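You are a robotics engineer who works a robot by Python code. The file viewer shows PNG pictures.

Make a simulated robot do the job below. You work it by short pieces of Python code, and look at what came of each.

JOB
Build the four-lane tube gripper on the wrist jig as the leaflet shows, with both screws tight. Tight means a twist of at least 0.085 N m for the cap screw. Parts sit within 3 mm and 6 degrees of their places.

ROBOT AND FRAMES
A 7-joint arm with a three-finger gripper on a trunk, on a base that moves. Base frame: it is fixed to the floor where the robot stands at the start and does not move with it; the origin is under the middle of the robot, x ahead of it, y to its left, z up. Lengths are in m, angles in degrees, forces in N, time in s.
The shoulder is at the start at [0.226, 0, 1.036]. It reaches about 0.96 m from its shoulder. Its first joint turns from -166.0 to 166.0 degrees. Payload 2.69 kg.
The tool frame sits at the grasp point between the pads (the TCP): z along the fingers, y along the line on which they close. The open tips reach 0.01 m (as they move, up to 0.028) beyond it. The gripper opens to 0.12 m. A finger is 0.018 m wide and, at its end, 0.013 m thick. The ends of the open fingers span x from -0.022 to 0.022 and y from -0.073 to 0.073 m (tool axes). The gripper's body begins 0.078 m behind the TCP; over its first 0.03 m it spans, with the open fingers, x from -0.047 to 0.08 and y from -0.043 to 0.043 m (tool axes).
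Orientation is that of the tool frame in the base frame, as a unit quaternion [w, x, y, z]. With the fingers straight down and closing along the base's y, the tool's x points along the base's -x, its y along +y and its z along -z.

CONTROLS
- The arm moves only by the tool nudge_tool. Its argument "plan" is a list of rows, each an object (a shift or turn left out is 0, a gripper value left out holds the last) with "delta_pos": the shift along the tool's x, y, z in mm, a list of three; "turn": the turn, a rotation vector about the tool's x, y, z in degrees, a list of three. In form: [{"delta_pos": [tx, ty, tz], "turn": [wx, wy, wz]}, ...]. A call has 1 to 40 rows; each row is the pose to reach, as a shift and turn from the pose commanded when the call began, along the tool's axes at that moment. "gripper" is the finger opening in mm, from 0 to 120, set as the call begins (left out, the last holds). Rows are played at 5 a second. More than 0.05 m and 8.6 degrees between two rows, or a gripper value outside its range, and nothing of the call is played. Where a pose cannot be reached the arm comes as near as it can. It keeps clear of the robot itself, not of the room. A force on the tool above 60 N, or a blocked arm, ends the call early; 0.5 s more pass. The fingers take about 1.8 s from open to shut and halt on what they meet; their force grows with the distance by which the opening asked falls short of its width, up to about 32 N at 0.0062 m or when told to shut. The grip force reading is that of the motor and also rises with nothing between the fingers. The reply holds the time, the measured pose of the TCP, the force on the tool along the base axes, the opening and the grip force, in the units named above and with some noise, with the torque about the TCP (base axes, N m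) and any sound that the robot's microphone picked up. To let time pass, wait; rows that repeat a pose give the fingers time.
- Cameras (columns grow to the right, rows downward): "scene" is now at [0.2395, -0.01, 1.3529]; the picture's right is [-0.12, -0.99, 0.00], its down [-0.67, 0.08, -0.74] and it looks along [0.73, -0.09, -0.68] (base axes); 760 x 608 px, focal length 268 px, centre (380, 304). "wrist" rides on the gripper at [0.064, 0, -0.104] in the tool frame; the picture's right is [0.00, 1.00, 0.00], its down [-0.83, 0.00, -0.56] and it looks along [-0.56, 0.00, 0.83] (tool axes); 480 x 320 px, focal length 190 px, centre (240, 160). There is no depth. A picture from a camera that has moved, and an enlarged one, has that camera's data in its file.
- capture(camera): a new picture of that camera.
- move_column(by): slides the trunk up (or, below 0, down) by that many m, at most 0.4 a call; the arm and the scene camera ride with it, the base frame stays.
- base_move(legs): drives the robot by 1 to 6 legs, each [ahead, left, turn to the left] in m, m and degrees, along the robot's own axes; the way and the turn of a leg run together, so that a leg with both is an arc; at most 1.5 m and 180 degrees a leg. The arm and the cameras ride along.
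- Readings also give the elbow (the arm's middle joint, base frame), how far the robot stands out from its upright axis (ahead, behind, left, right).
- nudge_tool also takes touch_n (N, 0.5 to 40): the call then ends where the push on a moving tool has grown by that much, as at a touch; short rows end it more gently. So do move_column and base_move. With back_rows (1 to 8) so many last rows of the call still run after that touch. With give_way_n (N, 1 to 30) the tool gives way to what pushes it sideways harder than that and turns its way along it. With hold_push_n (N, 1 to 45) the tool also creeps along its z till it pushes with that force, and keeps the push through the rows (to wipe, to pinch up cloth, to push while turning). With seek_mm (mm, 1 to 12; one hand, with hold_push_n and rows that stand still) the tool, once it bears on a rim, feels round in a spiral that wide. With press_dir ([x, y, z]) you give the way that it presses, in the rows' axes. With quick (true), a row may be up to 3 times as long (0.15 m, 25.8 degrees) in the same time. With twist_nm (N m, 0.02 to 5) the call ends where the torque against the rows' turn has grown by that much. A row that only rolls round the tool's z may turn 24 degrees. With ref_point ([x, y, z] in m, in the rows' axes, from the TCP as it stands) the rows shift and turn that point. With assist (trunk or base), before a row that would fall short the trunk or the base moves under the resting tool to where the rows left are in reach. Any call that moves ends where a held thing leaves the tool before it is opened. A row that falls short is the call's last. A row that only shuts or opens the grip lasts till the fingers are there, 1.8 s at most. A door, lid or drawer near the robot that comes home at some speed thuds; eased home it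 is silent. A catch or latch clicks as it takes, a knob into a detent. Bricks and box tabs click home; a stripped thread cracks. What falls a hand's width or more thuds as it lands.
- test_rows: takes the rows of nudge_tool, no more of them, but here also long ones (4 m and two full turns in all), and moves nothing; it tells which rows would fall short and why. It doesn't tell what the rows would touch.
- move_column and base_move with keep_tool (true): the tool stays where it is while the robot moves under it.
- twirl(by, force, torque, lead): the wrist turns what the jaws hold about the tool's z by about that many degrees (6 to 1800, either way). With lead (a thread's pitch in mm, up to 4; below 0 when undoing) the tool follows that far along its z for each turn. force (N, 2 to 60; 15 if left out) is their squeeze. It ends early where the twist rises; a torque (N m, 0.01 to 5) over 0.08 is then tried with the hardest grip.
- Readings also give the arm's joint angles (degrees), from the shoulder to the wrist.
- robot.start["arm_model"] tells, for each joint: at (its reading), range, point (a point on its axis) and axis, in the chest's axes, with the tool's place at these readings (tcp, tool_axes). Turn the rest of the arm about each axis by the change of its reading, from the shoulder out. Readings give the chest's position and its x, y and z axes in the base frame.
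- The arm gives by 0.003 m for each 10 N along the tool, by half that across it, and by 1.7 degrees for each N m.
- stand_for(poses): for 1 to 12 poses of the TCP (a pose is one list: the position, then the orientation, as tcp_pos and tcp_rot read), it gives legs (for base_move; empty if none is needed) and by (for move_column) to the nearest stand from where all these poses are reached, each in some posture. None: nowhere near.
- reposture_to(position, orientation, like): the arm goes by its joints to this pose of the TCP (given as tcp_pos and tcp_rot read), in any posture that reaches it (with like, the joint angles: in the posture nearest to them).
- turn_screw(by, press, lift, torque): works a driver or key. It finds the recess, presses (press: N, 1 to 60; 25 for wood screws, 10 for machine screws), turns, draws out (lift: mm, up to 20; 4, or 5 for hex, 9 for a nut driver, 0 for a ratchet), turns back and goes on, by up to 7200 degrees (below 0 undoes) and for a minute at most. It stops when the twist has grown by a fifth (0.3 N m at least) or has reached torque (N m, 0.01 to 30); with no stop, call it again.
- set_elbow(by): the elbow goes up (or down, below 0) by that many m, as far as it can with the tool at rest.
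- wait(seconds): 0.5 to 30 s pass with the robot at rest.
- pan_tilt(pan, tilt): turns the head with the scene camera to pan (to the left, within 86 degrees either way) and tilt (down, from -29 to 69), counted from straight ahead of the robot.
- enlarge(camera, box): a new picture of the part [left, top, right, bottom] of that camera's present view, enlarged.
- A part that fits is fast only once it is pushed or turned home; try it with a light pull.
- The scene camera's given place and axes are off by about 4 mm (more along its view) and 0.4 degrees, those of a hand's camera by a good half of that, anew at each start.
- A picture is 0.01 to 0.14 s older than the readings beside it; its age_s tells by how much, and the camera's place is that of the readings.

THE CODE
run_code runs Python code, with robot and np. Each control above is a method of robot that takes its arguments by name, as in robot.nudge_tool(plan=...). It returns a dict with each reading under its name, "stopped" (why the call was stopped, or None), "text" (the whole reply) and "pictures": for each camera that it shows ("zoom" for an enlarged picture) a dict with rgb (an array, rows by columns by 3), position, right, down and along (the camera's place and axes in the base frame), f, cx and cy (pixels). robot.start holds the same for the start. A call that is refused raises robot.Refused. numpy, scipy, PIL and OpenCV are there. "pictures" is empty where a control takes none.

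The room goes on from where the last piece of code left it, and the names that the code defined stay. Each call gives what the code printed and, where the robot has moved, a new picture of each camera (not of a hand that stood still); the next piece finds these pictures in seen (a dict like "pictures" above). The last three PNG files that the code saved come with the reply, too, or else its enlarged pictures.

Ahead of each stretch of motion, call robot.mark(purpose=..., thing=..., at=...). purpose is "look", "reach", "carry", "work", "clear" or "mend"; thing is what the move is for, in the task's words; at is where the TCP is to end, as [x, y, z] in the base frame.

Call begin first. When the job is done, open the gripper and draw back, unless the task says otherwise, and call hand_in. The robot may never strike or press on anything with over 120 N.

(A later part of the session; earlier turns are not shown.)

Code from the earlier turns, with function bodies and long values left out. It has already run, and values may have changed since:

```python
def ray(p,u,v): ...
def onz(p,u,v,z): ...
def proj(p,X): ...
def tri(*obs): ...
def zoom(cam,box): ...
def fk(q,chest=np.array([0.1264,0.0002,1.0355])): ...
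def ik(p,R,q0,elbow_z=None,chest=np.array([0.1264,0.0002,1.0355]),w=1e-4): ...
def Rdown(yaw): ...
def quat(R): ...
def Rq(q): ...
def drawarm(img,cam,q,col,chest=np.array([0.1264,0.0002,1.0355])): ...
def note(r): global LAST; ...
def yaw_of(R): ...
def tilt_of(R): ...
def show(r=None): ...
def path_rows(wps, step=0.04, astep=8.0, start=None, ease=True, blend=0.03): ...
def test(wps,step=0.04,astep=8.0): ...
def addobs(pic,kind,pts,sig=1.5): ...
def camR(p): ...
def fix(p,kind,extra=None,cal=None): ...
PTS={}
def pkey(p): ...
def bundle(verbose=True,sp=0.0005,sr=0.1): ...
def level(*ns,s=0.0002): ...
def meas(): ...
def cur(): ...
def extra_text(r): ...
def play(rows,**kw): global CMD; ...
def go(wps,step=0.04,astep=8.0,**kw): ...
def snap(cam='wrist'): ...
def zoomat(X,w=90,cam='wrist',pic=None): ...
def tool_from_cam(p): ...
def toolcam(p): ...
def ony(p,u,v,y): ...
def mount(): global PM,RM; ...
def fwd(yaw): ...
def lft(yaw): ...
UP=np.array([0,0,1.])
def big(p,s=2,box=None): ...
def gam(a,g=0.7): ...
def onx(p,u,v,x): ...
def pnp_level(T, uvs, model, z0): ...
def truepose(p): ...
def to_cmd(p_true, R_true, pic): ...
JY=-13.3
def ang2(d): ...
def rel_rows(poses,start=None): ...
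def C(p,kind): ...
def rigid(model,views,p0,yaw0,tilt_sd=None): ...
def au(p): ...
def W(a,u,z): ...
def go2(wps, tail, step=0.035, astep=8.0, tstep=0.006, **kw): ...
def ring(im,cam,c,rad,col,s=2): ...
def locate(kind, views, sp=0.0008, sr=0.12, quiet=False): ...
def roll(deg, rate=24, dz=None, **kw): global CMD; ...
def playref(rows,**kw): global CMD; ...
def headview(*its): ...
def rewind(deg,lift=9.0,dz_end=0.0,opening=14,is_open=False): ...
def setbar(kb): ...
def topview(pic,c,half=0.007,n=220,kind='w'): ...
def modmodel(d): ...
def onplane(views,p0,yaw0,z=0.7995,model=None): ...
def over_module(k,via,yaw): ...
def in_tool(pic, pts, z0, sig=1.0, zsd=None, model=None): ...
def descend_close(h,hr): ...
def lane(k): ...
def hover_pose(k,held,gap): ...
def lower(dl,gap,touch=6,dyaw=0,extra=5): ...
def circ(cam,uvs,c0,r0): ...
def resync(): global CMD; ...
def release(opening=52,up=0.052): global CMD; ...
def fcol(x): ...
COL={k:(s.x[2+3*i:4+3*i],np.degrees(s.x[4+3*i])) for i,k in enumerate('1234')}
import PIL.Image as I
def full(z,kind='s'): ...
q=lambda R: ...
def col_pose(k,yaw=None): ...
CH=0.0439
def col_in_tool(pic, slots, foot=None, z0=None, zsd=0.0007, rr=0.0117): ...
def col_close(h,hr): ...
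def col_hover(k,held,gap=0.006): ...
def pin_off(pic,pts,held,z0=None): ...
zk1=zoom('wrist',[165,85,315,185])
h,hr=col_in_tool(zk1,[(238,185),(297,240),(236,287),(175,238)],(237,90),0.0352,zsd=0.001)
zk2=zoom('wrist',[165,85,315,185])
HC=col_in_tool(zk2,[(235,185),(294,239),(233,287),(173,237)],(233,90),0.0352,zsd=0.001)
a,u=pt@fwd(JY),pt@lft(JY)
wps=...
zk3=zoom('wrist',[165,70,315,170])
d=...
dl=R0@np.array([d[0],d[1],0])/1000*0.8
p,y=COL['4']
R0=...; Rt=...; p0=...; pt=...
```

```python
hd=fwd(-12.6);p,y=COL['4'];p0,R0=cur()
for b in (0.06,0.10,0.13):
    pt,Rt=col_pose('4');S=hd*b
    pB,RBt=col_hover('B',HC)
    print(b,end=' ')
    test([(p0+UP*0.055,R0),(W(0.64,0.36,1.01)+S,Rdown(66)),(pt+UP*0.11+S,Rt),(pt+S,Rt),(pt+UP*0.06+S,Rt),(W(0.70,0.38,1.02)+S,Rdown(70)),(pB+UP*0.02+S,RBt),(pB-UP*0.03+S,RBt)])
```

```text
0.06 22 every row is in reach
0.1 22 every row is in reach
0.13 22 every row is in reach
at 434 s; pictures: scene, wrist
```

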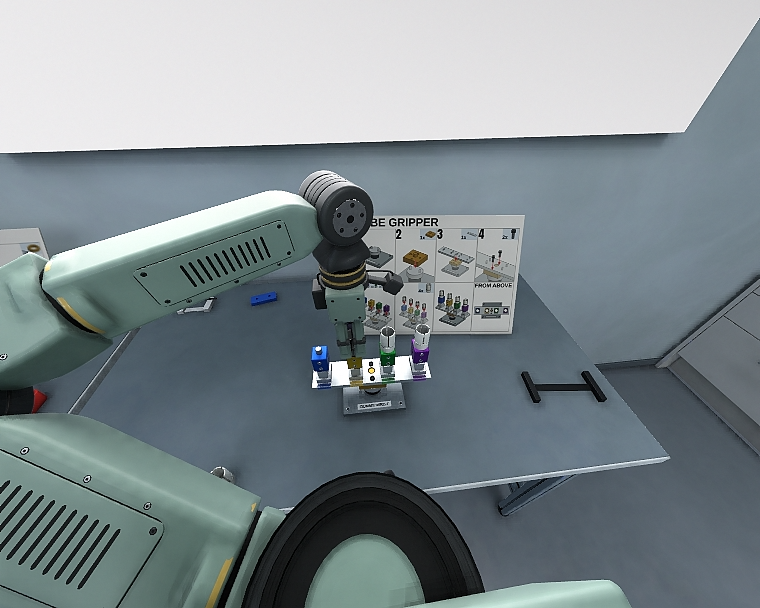

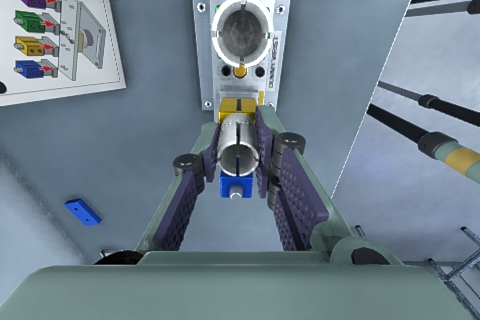

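```python
robot.mark(purpose='clear',thing='collet',at=[0.801,0.053,1.04])
p0,R0=release(opening=50)
r=go([(np.array([p0[0],p0[1],1.042]),R0)],step=0.03)
assert meas()[0][2]>1.036
zs6=zoom('scene',[305,300,440,420])
pt,Rt=col_pose('4')
robot.mark(purpose='reach',thing='collet',at=[float(x) for x in pt.round(4)])
r=note(robot.base_move(legs=[[-0.12,0,0]]));CMD=None
print(r['text'])
```

```text
t 435.2 p [0.7998, 0.0532, 0.9822] yaw 77.50 tilt [ 0.04 -0.41] F [-0.6, -0.4, -0.6] T [-0.01, -0.03, 0.02] open 0.0498 gf 0.0 q [-73.5, 110.8, 64.9, 130.1, 58.0, 94.0, 27.3] stopped None
['mean force: [-0.48, 0.43, 0.26]']
   meas-cmd mm [-1.1  0.3 -0.7] deg [-0.41 -0.04 -0.25] chest z 1.0294
t 436.3 p [0.8009, 0.0539, 1.0419] yaw 77.50 tilt [ 0.04 -0.41] F [0.4, -0.4, -0.7] T [-0.01, 0.03, -0.01] open 0.0498 gf 0.1 q [-73.4, 114.0, 57.9, 123.7, 51.8, 99.9, 28.9] stopped None
   meas-cmd mm [-0.   1.  -0.1] deg [-0.41 -0.04 -0.25] chest z 1.0293
t: 437.8
tcp_pos: [0.6797, 0.0813, 1.0424]
tcp_rot: [-0.002, -0.626, 0.78, -0.003]
wrist_force: [-0.2, 0.4, 0.1]
torque: [0.02, -0.03, 0.01]
opening: 0.0498
gripper_force: 0.1
joint angles: [-73.4, 114.0, 58.0, 123.8, 51.8, 99.8, 28.9]
elbow: [0.5549, 0.4095, 1.1896]
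trunk travel left (down, up): [-0.606, 0.007]
robot x, y, heading: [0.1497, 0.1946, -12.6]
stands out: [0.59, 0.306, 0.37, 0.306]
chest position: [0.2732, 0.1667, 1.0292]
chest axes: [[0.976, -0.2179, 0.0006], [0.2179, 0.976, 0.0], [-0.0006, 0.0001, 1.0]]
head pan, tilt: [-6.9, 42.5]
at 438 s; pictures: scene, wrist, 640_zoom.png
```

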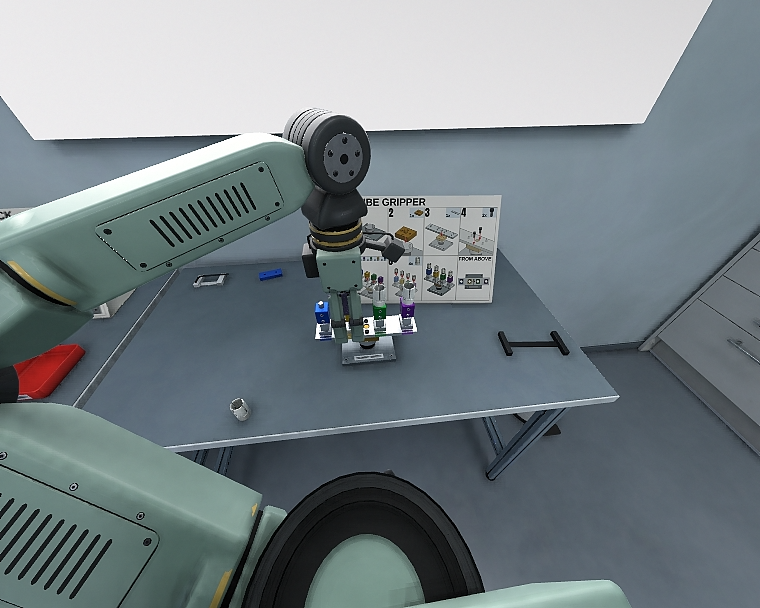

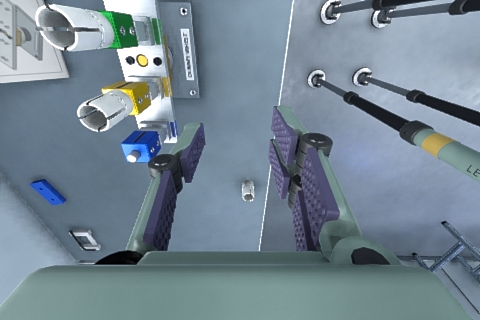

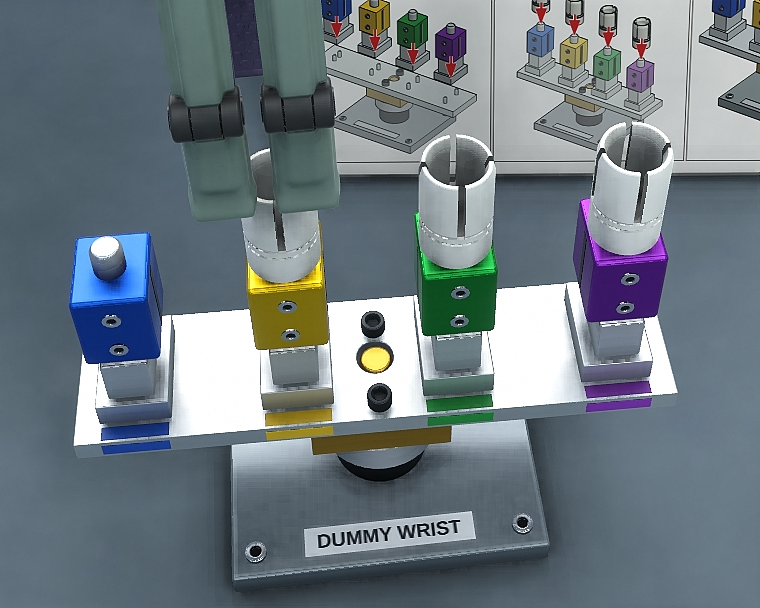

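```python
z4=zoom('scene',[210,385,270,433])
c=C(z4,'s');p,y=COL['4']
print([proj(c,np.array([p[0]+0.0117*np.cos(t),p[1]+0.0117*np.sin(t),0.8434])).round(0).tolist() for t in np.radians(y+np.arange(4)*90)])
```

```text
[[383.0, 172.0], [272.0, 225.0], [293.0, 312.0], [406.0, 256.0]]
at 438 s; pictures: 643_zoom.png
```

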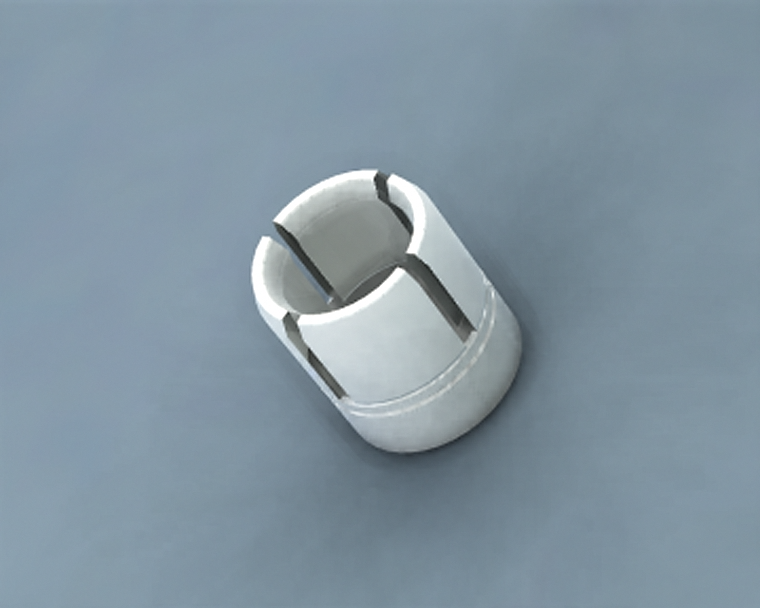

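```python
resync();p0,R0=cur()
pt,Rt=col_pose('4')
wps=[(W(0.63,0.37,1.0),Rdown(66)),(W(0.62,0.458,0.935),Rt),(pt+UP*0.065,Rt),(pt+UP*0.04,Rt)]
test(wps)
r=go2(wps,pt,step=0.04,tstep=0.009)
zk1=zoom('wrist',[165,85,315,185])
```

```text
9 every row is in reach
t 441.0 p [0.7111, 0.3179, 0.8362] yaw 57.74 tilt [-0.05 -0.16] F [0.0, 0.8, -0.6] T [0.0, -0.03, 0.0] open 0.0498 gf 0.0 q [-103.4, 95.4, 86.1, 127.1, 83.2, 89.9, 85.7] stopped None
   meas-cmd mm [0.6 0.4 0.2] deg [-0.16  0.04 -0.18] chest z 1.0325
at 441 s; pictures: scene, wrist, 647_zoom.png
```

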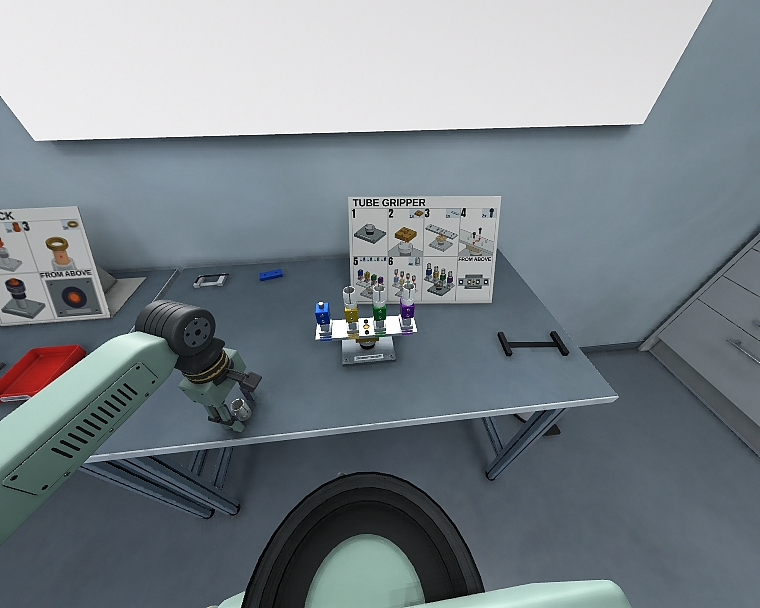

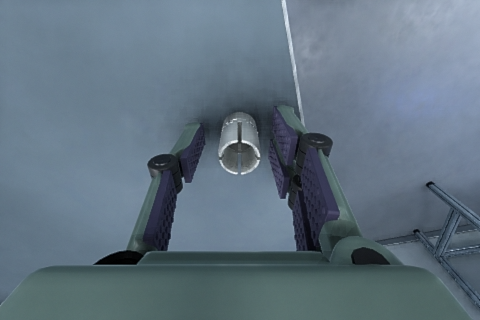

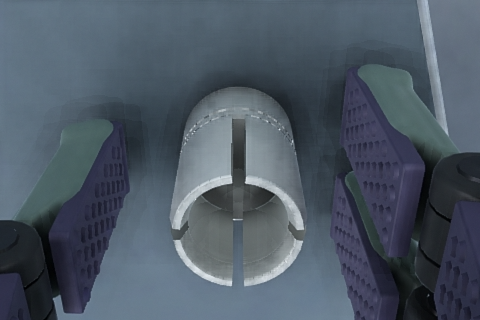

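```python
h,hr=col_in_tool(zk1,[(239,180),(298,234),(238,282),(178,233)],(238,86),0.0366,zsd=0.001)
assert abs(h[0])<3.5 and abs(h[1])<3.5
r=col_close(h,hr)
zk2=zoom('wrist',[165,85,315,185])
```

```text
collet in tool [ 0.64  1.84 36.88] 0.22 [-0.1 -0.5  1.2 -0.1 -0.3 -0.2 -0.8  0.   0.1  1.4  0.3]
t 442.1 p [0.7084, 0.3186, 0.8349] yaw 57.74 tilt [-0.05 -0.16] F [0.2, 0.5, -0.2] T [0.01, 0.04, 0.02] open 0.026 gf 32.2 q [-103.6, 95.4, 86.1, 127.2, 83.3, 89.8, 85.8] stopped None
['mean force: [-0.06, -0.17, -0.18]']
   meas-cmd mm [-0.5  0.8 -1.1] deg [-0.16  0.04 -0.18] chest z 1.0325
at 442 s; pictures: scene, wrist, 650_zoom.png
```

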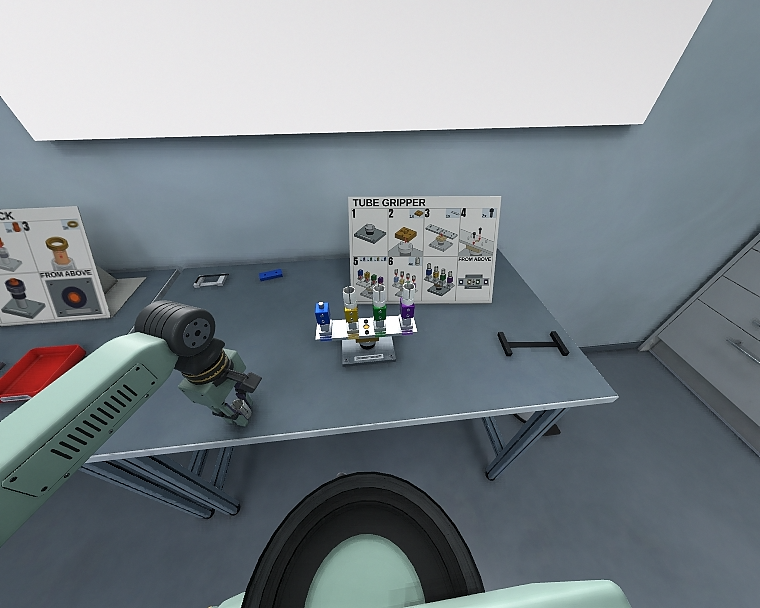

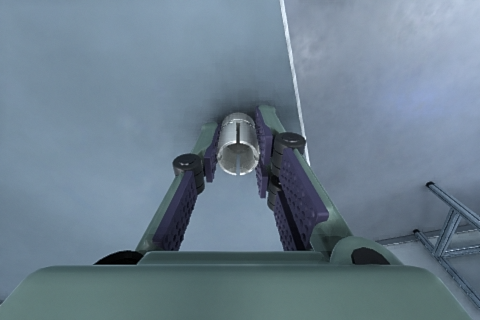

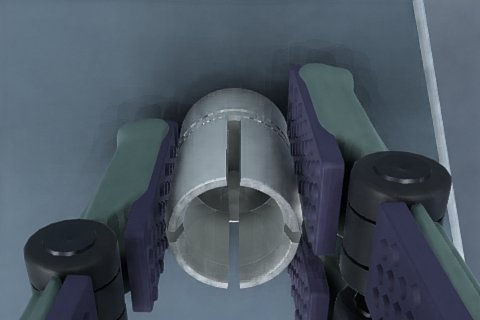

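```python
HC=col_in_tool(zk2,[(234,182),(293,236),(233,284),(174,235)],(233,88),0.0362,zsd=0.001)
resync();p0,R0=cur();print(p0)
pt,Rt=col_hover('B',HC);print(pt)
a,u=pt@fwd(JY),pt@lft(JY)
assert abs(a-0.767)<0.004 and abs(u-0.298)<0.004 and abs(pt[2]-1.002)<0.004
robot.mark(purpose='carry',thing='collet',at=[float(x) for x in (pt-UP*0.018).round(4)])
wps=[(p0+UP*0.05,R0),(W(0.65,0.44,0.97),Rdown(63)),(W(0.705,0.372,1.025),Rdown(72)),(W(a-0.014,u+0.017,1.03),Rt),(pt+UP*0.02,Rt)]
test(wps)
r=go2(wps,pt,step=0.035,tstep=0.005)
zk3=zoom('wrist',[165,70,315,170])
```

```text
collet in tool [ 0.19  0.93 36.85] 0.35 [-0.  -0.3  1.3  0.1  0.1 -0.4 -1.5 -0.1  0.5  1.3  0.7]
[0.7101 0.3184 0.8353]
[0.8159 0.1141 1.0017]
10 every row is in reach
t 445.6 p [0.814, 0.1134, 1.0032] yaw 77.34 tilt [-0.05  0.25] F [-0.1, 0.1, 0.7] T [0.0, 0.0, 0.0] open 0.026 gf 32.2 q [-66.4, 112.1, 74.5, 105.4, 64.3, 98.0, 46.1] stopped None
   meas-cmd mm [-1.9 -0.7  1.5] deg [0.25 0.05 0.1 ] chest z 1.03
at 446 s; pictures: scene, wrist, 655_zoom.png
```

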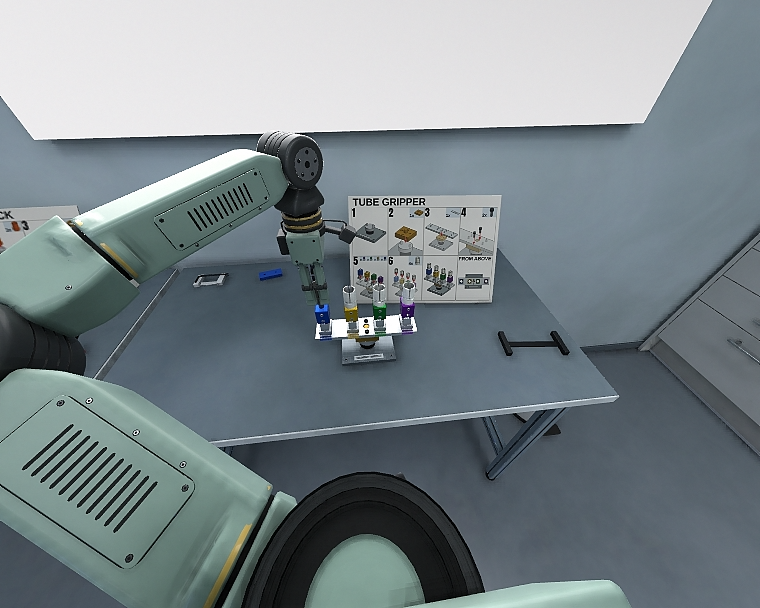

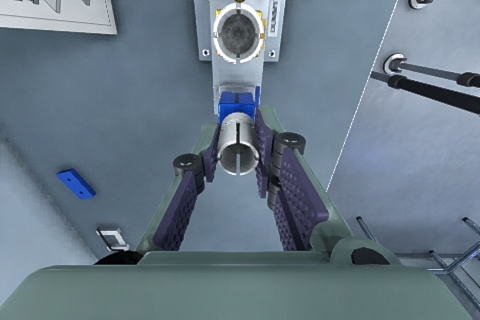

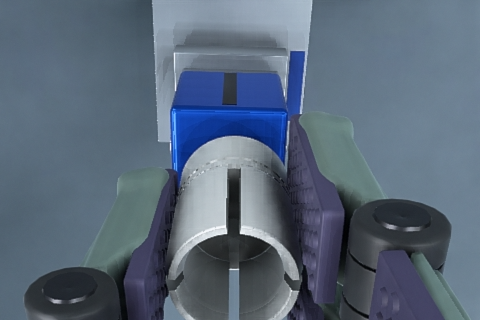

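```python
d=pin_off(zk3,dict(tBR=(172,107),tFR=(286,110),bBR=(180,71),bFR=(279,73),pBR=(174,53),pFR=(288,55),fBR=(176,46),fFR=(287,48)),HC)
print(truepose(zk3)[0],cur()[0])
assert abs(d[0])<3 and abs(d[1])<3
p0,R0=cur();dl=R0@np.array([d[0],d[1],0])/1000*0.8;print(dl)
robot.mark(purpose='work',thing='collet',at=[float(x) for x in (p0+dl-UP*0.0185).round(4)])
r=lower(dl,0.0195,touch=12,extra=10)
zk4=zoom('wrist',[165,70,315,170])
```

```text
in tool [  0.57  -0.85 127.71] 0.84 2.2
pin - collet, tool mm [ 0.38 -1.78] gap 7.4 yaw 0.49
[0.8158 0.1139 1.0033] [0.8159 0.1141 1.0017]
[ 0.0013 -0.0006  0.    ]
t 449.1 p [0.8173, 0.1135, 0.9828] yaw 77.25 tilt [0.02 0.16] F [-1.8, 0.4, 4.4] T [0.08, -0.05, -0.08] open 0.026 gf 32.4 q [-66.2, 110.8, 76.3, 106.7, 66.2, 96.4, 45.8] stopped stopped in row 15: the force on the tool changed by as much as was asked; the commanded pose now lies on the row's line, as far along as the tool got
['heard: snap', "stopped in row 15: the force on the tool changed by as much as was asked; the commanded pose now lies on the row's line, as far along as the tool got"]
   meas-cmd mm [ 0.1 -0.   9.2] deg [ 0.16 -0.02  0.01] chest z 1.03
true [0.8184 0.115  0.9836]
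at 449 s; pictures: scene, wrist, 659_zoom.png
```

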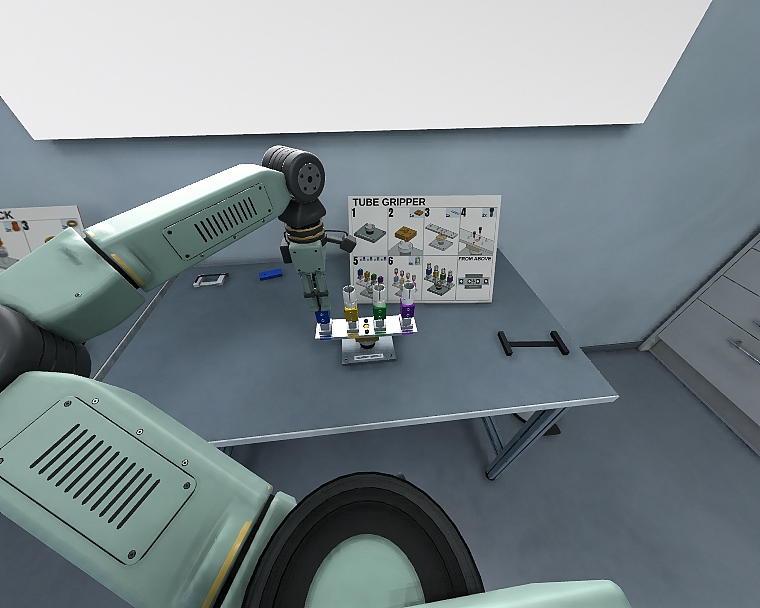

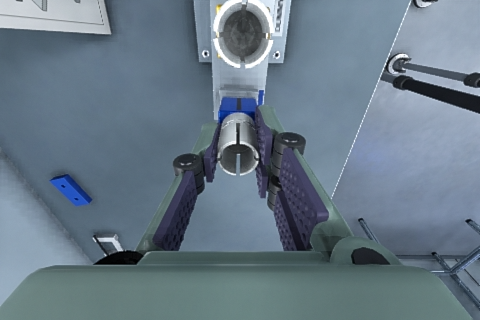

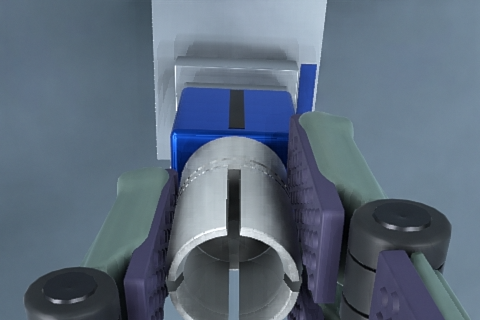

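```python
zf=zoom('scene',[305,275,425,371])
zw=zoom('wrist',[170,0,310,93])
c=C(zf,'s')
print({n:proj(c,PTS[n]).round(1).tolist() for n in ('JsFL','JsFR','JFL','JFR','Lh','LBL','LFL','LBR','LFR')})
c=C(zw,'w')
print({n:proj(c,PTS[n]).round(1).tolist() for n in ('JsFL','JsBL','JFL','JBL')})
I.fromarray(big(zf,2,(40,200,740,608))).save('a.png')
I.fromarray(big(zw,2)).save('b.png')
```

```text
{'JsFL': [259.6, 535.1], 'JsFR': [547.1, 508.1], 'JFL': [236.9, 561.5], 'JFR': [576.3, 529.3], 'Lh': [387.2, 324.2], 'LBL': [711.7, 352.4], 'LFL': [681.1, 245.6], 'LBR': [64.5, 410.4], 'LFR': [73.5, 296.8]}
{'JsFL': [365.2, 186.0], 'JsBL': [121.1, 181.6], 'JFL': [386.3, 212.5], 'JBL': [99.0, 208.7]}
at 449 s; pictures: a.png, b.png
```

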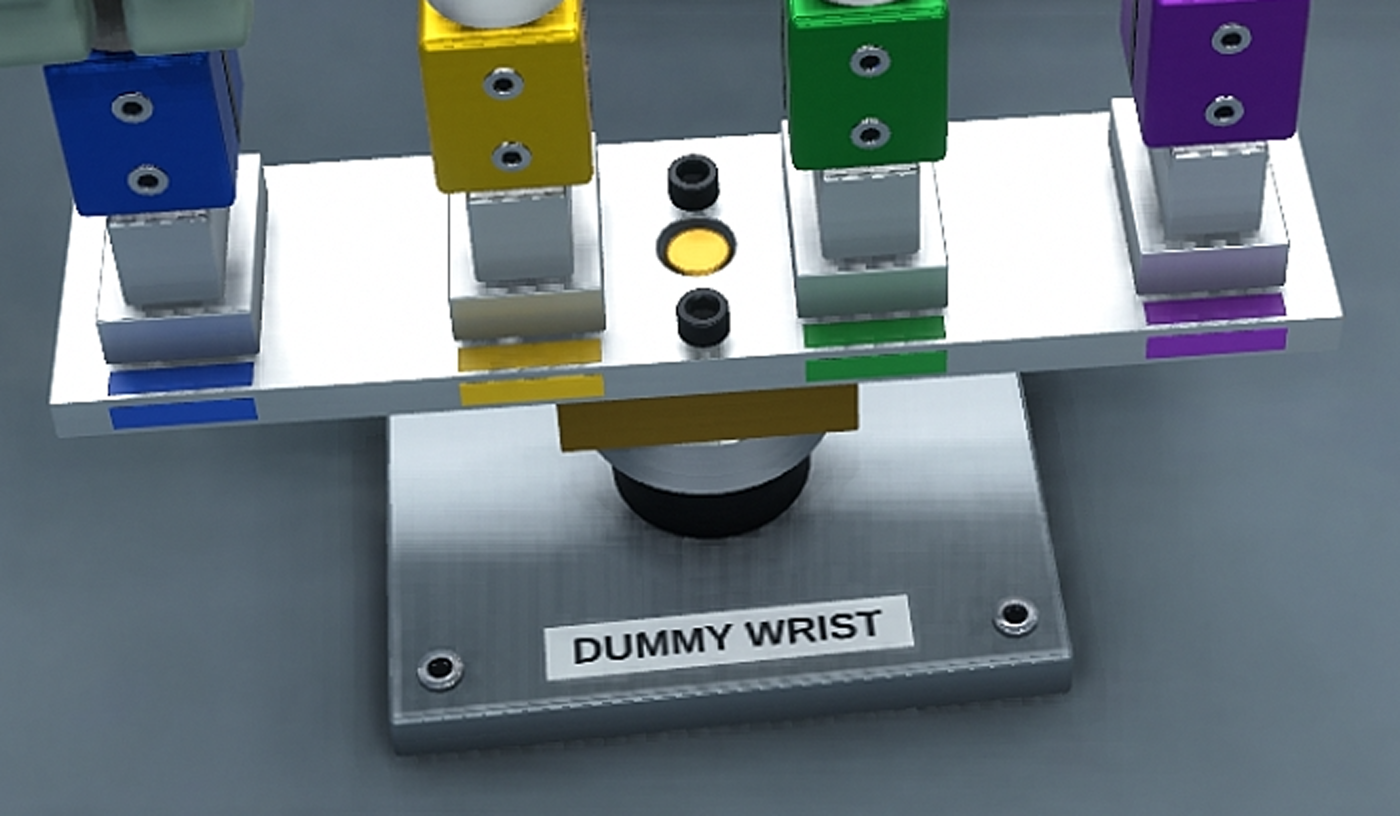

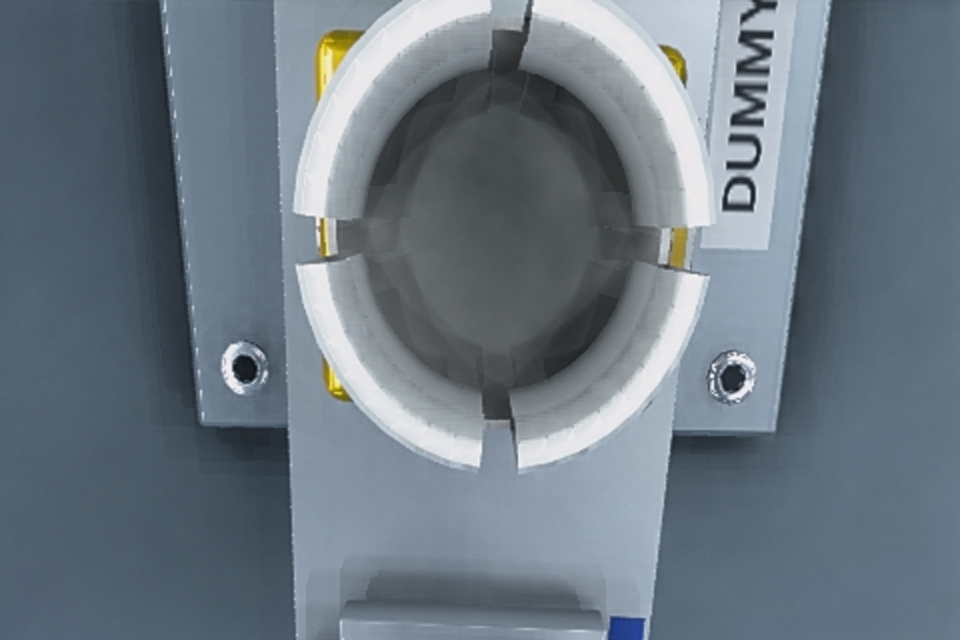

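```python
def bar_now(pic,jp,ends):
    locate('s',[(pic,jp,1.0)],quiet=True);c=C(pic,'s')
    P={n:onz(c,*uv,PTS[n][2]) for n,uv in ends.items()}
    v=P['LBR']-P['LBL'];v0=PTS['LBR']-PTS['LBL']
    yaw=np.degrees(np.arctan2(v[1],v[0]))-90
    print('bar yaw',round(yaw,2),'map',round(np.degrees(np.arctan2(v0[1],v0[0]))-90,2),'jig',JY,{n:(((P[n]-PTS[n])@fwd(JY)*1000).round(1),((P[n]-PTS[n])@lft(JY)*1000).round(1)) for n in P})
    return yaw
by=bar_now(zf,dict(JsFL=(259.5,534),JsFR=(548,507.5)),dict(LBR=(65.5,402),LBL=(711,358.5)))
for a_,b_ in (('JFL','JFR'),('JsFL','JsFR'),('JsBL','JsBR')):
    v=PTS[a_]-PTS[b_];print(np.degrees(np.arctan2(v[1],v[0]))-90)
```

```text
bar yaw -14.74 map -13.11 jig -13.3 {'LBR': (np.float64(3.5), np.float64(-0.0)), 'LBL': (np.float64(-3.2), np.float64(1.1))}
-13.2469887254709
-13.286168382550485
-13.375751637994924
at 449 s; pictures: none, as the robot has not moved
```

```python
m0=meas()[0]
robot.mark(purpose='work',thing='bar',at=[float(x) for x in (m0-fwd(JY)*0.0026).round(4)])
r=play([dict(delta_pos=[0,2.6*s,-0.8*s],turn=[0,0,-1.4*s]) for s in (0.33,0.67,1)])
zf=zoom('scene',[305,275,425,371])
I.fromarray(big(zf,2,(40,200,740,608))).save('a.png')
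```

```text
t 450.1 p [0.8149, 0.1133, 0.9832] yaw 78.97 tilt [0.19 0.31] F [1.6, 0.3, 2.9] T [0.0, 0.05, -0.09] open 0.026 gf 31.8 q [-66.7, 111.0, 76.3, 107.3, 66.0, 96.1, 44.0] stopped None
   meas-cmd mm [ 0.1 -0.8 -0.4] deg [ 0.15 -0.18  0.32] chest z 1.0301
at 450 s; pictures: scene, wrist, a.png
```

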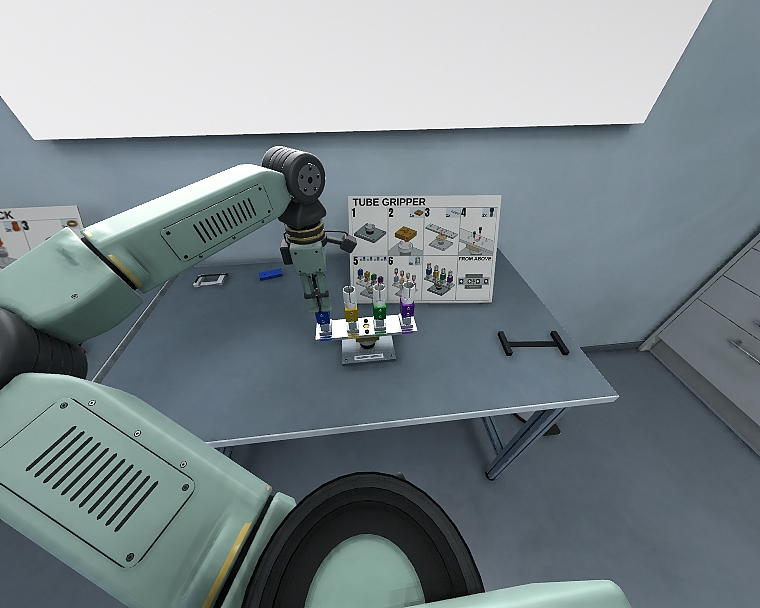

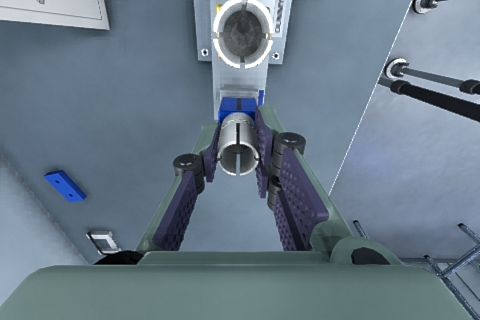

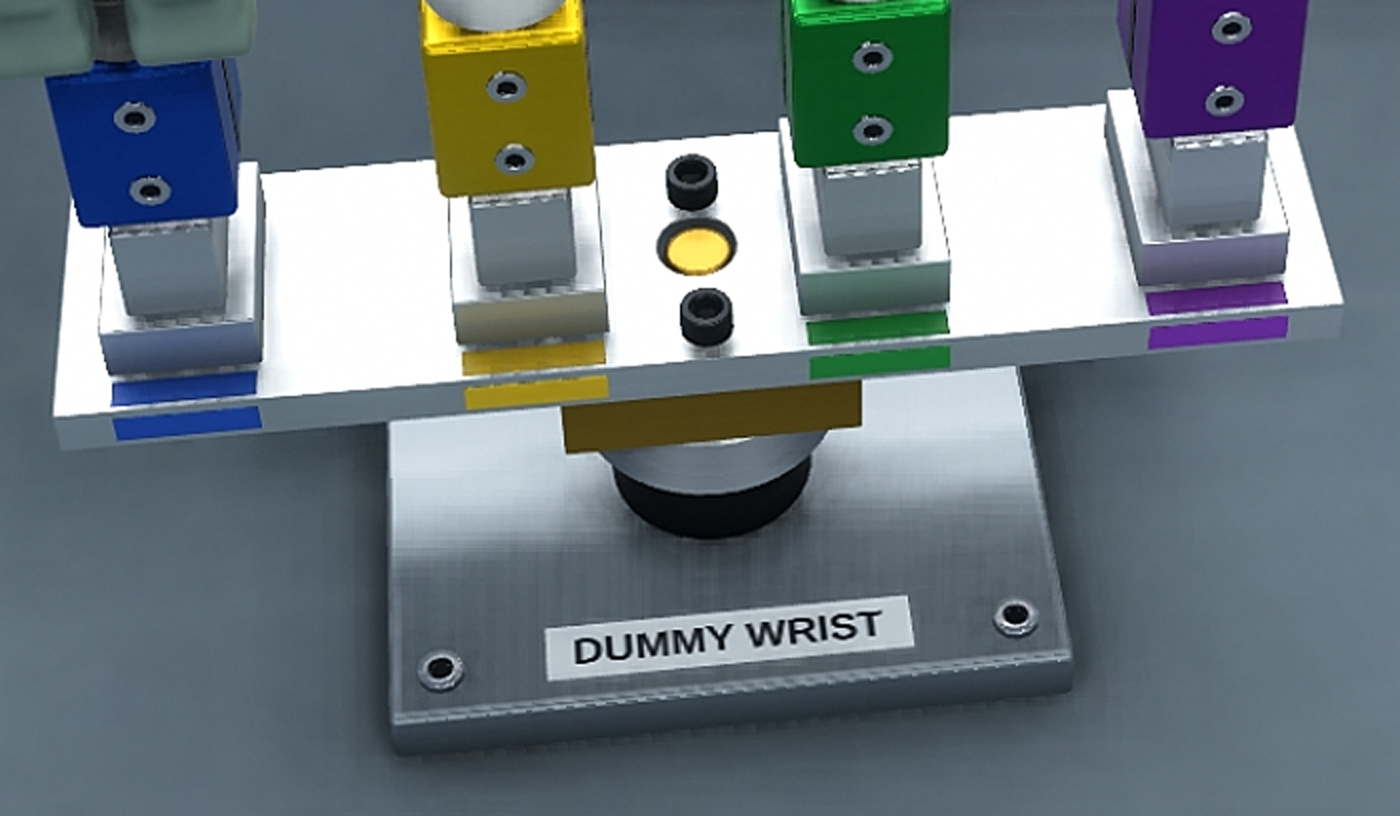

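```python
by=bar_now(zf,dict(JsFL=(260,534.5),JsFR=(548,508)),dict(LBR=(66.5,408),LBL=(711.5,352)))
assert abs(by-JY)<0.5
pe=W(0.67,0.38,1.09)
robot.mark(purpose='clear',thing='collet',at=[float(x) for x in pe.round(4)])
r=play([dict(delta_pos=[0,0,0])],gripper=54)
resync();p0,R0=cur()
r=go([(p0+UP*0.062,R0),(pe,R0)],step=0.03)
zf=zoom('scene',[305,275,425,371])
I.fromarray(big(zf,2,(40,0,740,608))).save('a.png')
```

```text
bar yaw -13.29 map -13.11 jig -13.3 {'LBR': (np.float64(0.9), np.float64(-0.4)), 'LBL': (np.float64(0.1), np.float64(0.3))}
t 450.8 p [0.8139, 0.1142, 0.982] yaw 78.97 tilt [0.19 0.31] F [0.2, 0.0, -0.1] T [-0.01, -0.03, 0.0] open 0.0539 gf 0.1 q [-66.7, 111.0, 76.3, 107.5, 66.1, 96.0, 44.0] stopped None
['mean force: [0.22, 0.22, 0.6]']
   meas-cmd mm [-0.9  0.1 -1.6] deg [ 0.15 -0.18  0.32] chest z 1.03
t 452.8 p [0.7392, 0.2139, 1.0921] yaw 78.88 tilt [0.09 0.07] F [-0.4, -0.5, 0.1] T [0.04, -0.02, 0.0] open 0.0539 gf 0.0 q [-84.0, 112.1, 57.6, 108.2, 57.0, 110.7, 51.7] stopped None
   meas-cmd mm [-0.2 -1.8  2.1] deg [-0.21  0.12 -0.08] chest z 1.0297
at 453 s; pictures: scene, wrist, a.png
```

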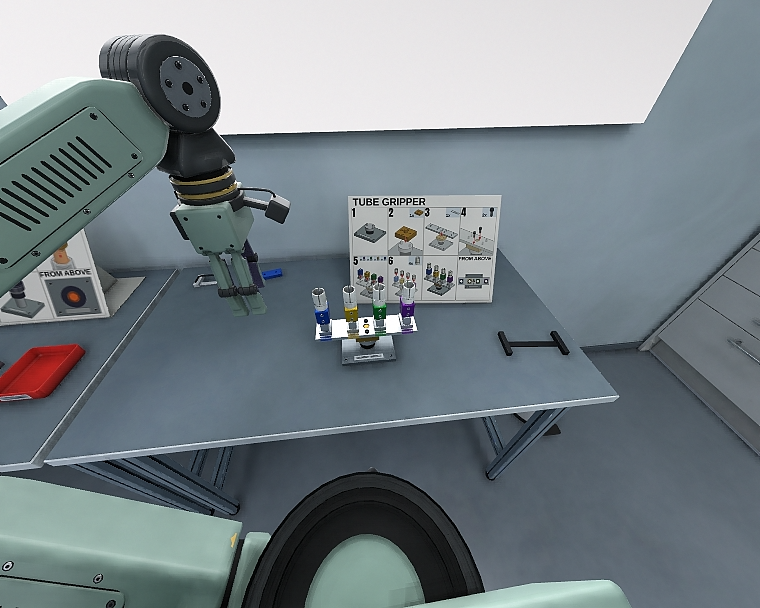

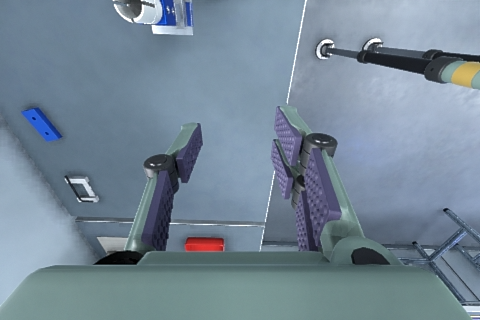

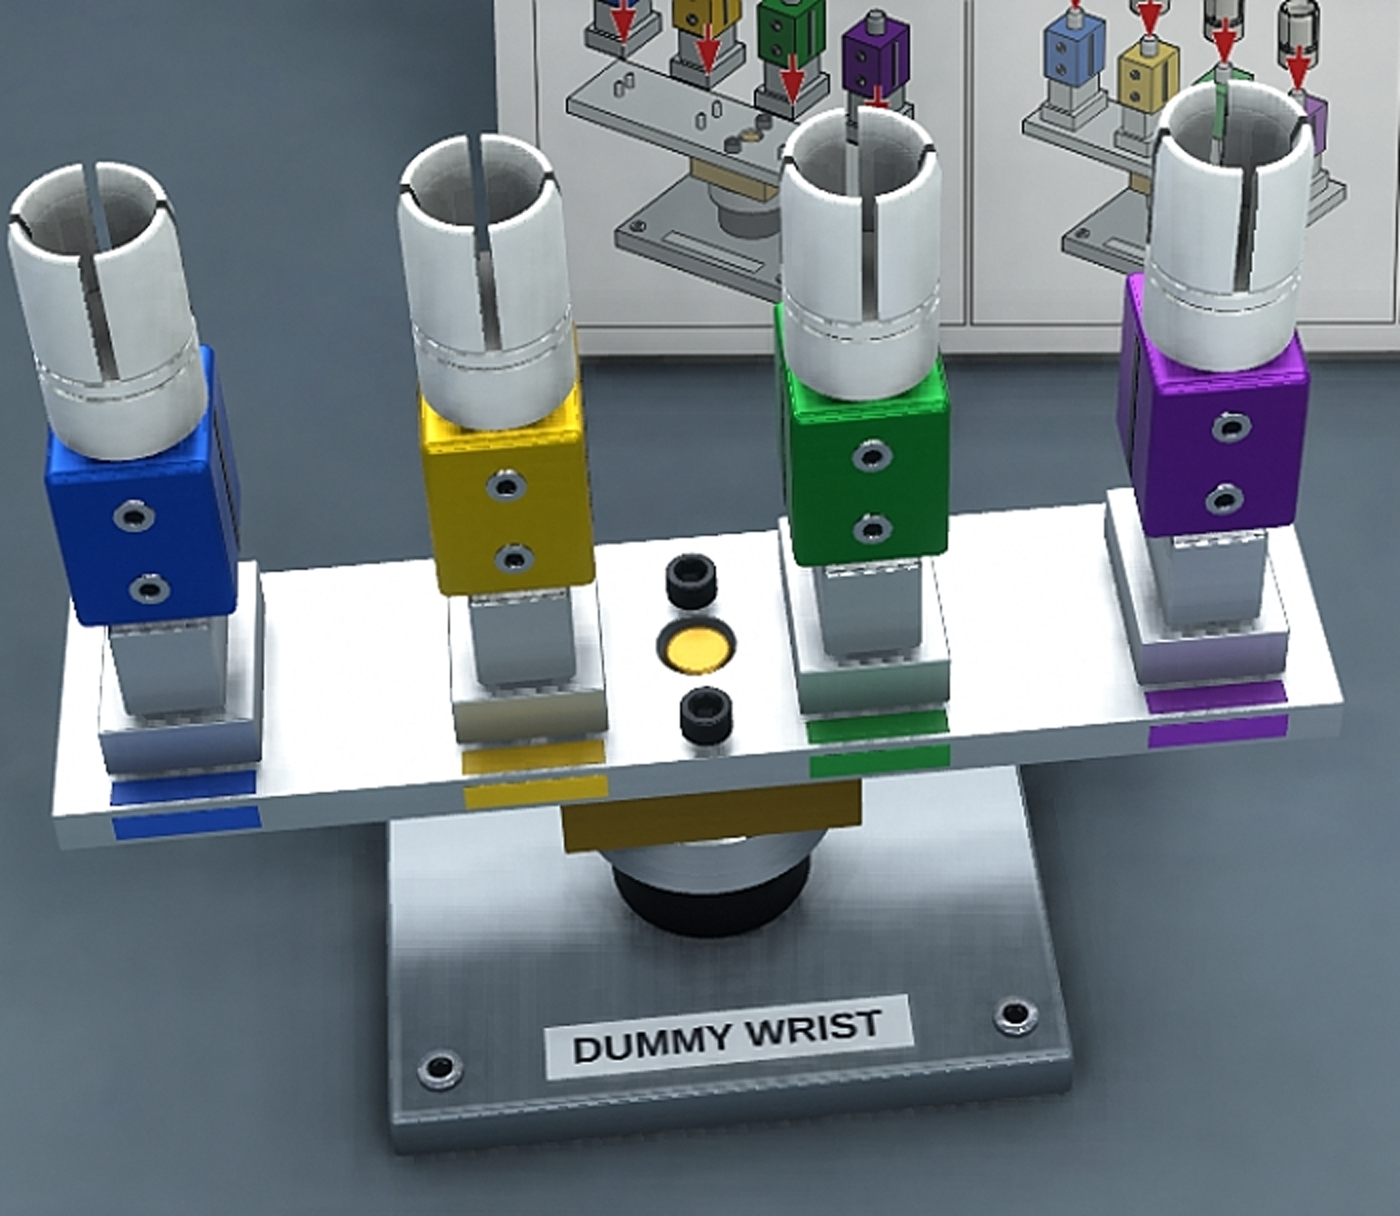

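```python
def px(u,v): return (u/2+40,v/2)
by=bar_now(zf,dict(JsFL=px(439,1068),JsFR=px(1016,1015)),dict(LBR=px(53,815),LBL=px(1343,703)))
c=C(zf,'s')
tops={'B':[(90,163),(14,215),(86,254),(164,203)],'Y':[(474,134),(404,186),(482,225),(551,174)],'G':[(850,107),(787,158),(868,197),(931,147)],'P':[(1224,80),(1163,131),(1250,169),(1305,120)]}
for k,uv in tops.items():
    P=np.array([onz(c,*px(*q),0.8753+0.0708+CH) for q in uv]);m=P.mean(0)-lane(k);v=P[1]-P[3]
    print(k,'off front/left mm',round(m@fwd(JY)*1000,1),round(m@lft(JY)*1000,1),'slot yaw',round(np.degrees(np.arctan2(v[1],v[0]))-90-JY,1))
zl=zoom('scene',[345,190,505,310])
zs=zoom('scene',[350,312,385,340])
zt=zoom('scene',[180,250,300,300])
```

```text
bar yaw -13.29 map -13.11 jig -13.3 {'LBR': (np.float64(0.8), np.float64(-0.6)), 'LBL': (np.float64(0.1), np.float64(0.3))}
B off front/left mm 2.6 0.0 slot yaw 0.7
Y off front/left mm 2.6 -0.2 slot yaw 0.8
G off front/left mm 2.3 -0.2 slot yaw 0.3
P off front/left mm 2.1 -0.6 slot yaw 0.4
at 453 s; pictures: 671_zoom.png, 672_zoom.png, 673_zoom.png
```

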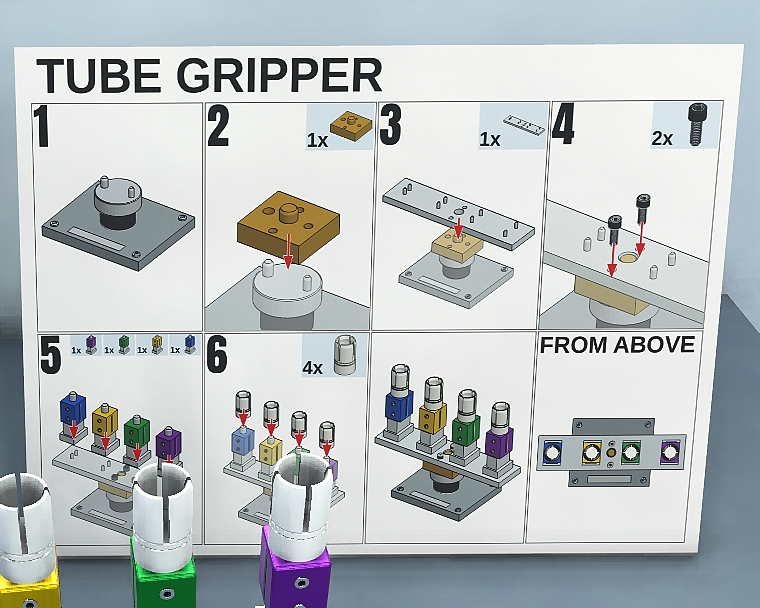

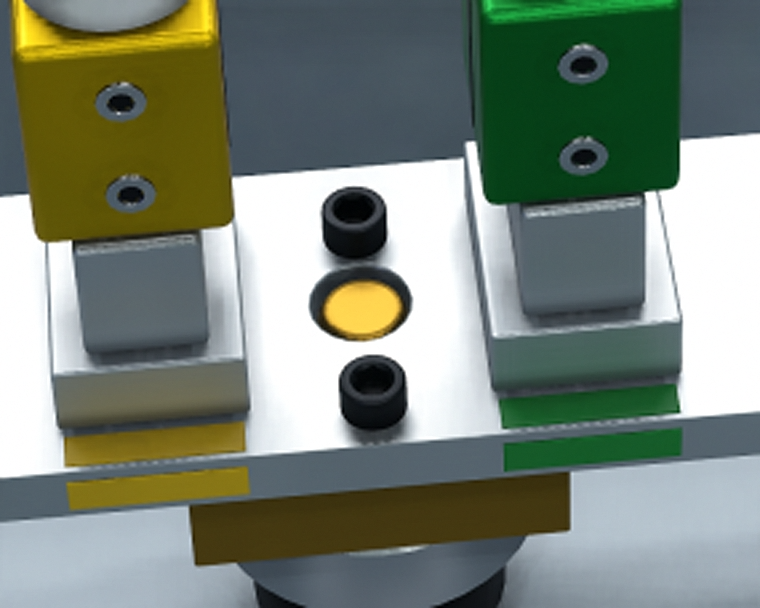

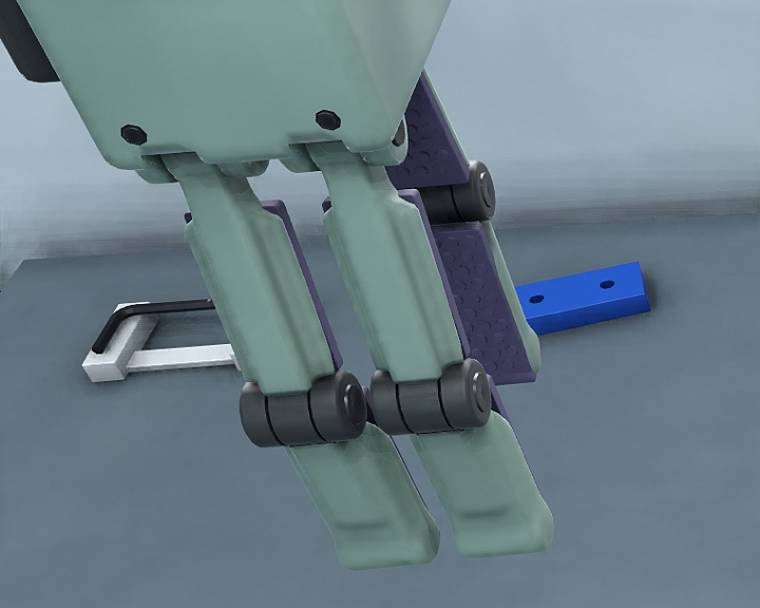

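```python
locate('w',[(zw,dict(JsBL=(122,184),JsFL=(366,188.5),JBL=(99.5,212),JFL=(388,216)),1.0)],quiet=True)
cw=C(zw,'w')
for z in (0.990,0.9915):
    P=np.array([onz(cw,u/2,v/2,z) for u,v in ((318,240),(688,248),(499,440),(510,15))]);m=P.mean(0)-lane('Y')
    print('yellow from above (bar then 0.8 mm back at this lane)',z,round(m@fwd(JY)*1000,1),round(m@lft(JY)*1000,1),'slot circle',round(np.linalg.norm(P[0]-P[1])*1000,1))
# height at which the scene ray of the yellow top meets the lane axis
for z in (0.990,0.991,0.992):
    P=np.array([onz(c,*px(*q),z) for q in tops['Y']]);m=P.mean(0)-lane('Y');print(z,round(m@fwd(JY)*1000,1))
# the collets' feet on the module tops, front edge
for k,uv in dict(B=(124,460),Y=(497,430),G=(865,400),P=(1222,370)).items():
    m=onz(c,*px(*uv),0.9461)-lane(k);print(k,'foot front edge mm',round(m@fwd(JY)*1000,1))
```

```text
yellow from above (bar then 0.8 mm back at this lane) 0.99 1.3 0.4 slot circle 23.2
yellow from above (bar then 0.8 mm back at this lane) 0.9915 1.3 0.4 slot circle 22.8
0.99 2.6
0.991 1.4
0.992 0.2
B foot front edge mm -11.3
Y foot front edge mm -11.3
G foot front edge mm -11.3
P foot front edge mm -11.0
at 453 s; pictures: none, as the robot has not moved
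```

Request:
hand_in()

```text
Handed in.
```

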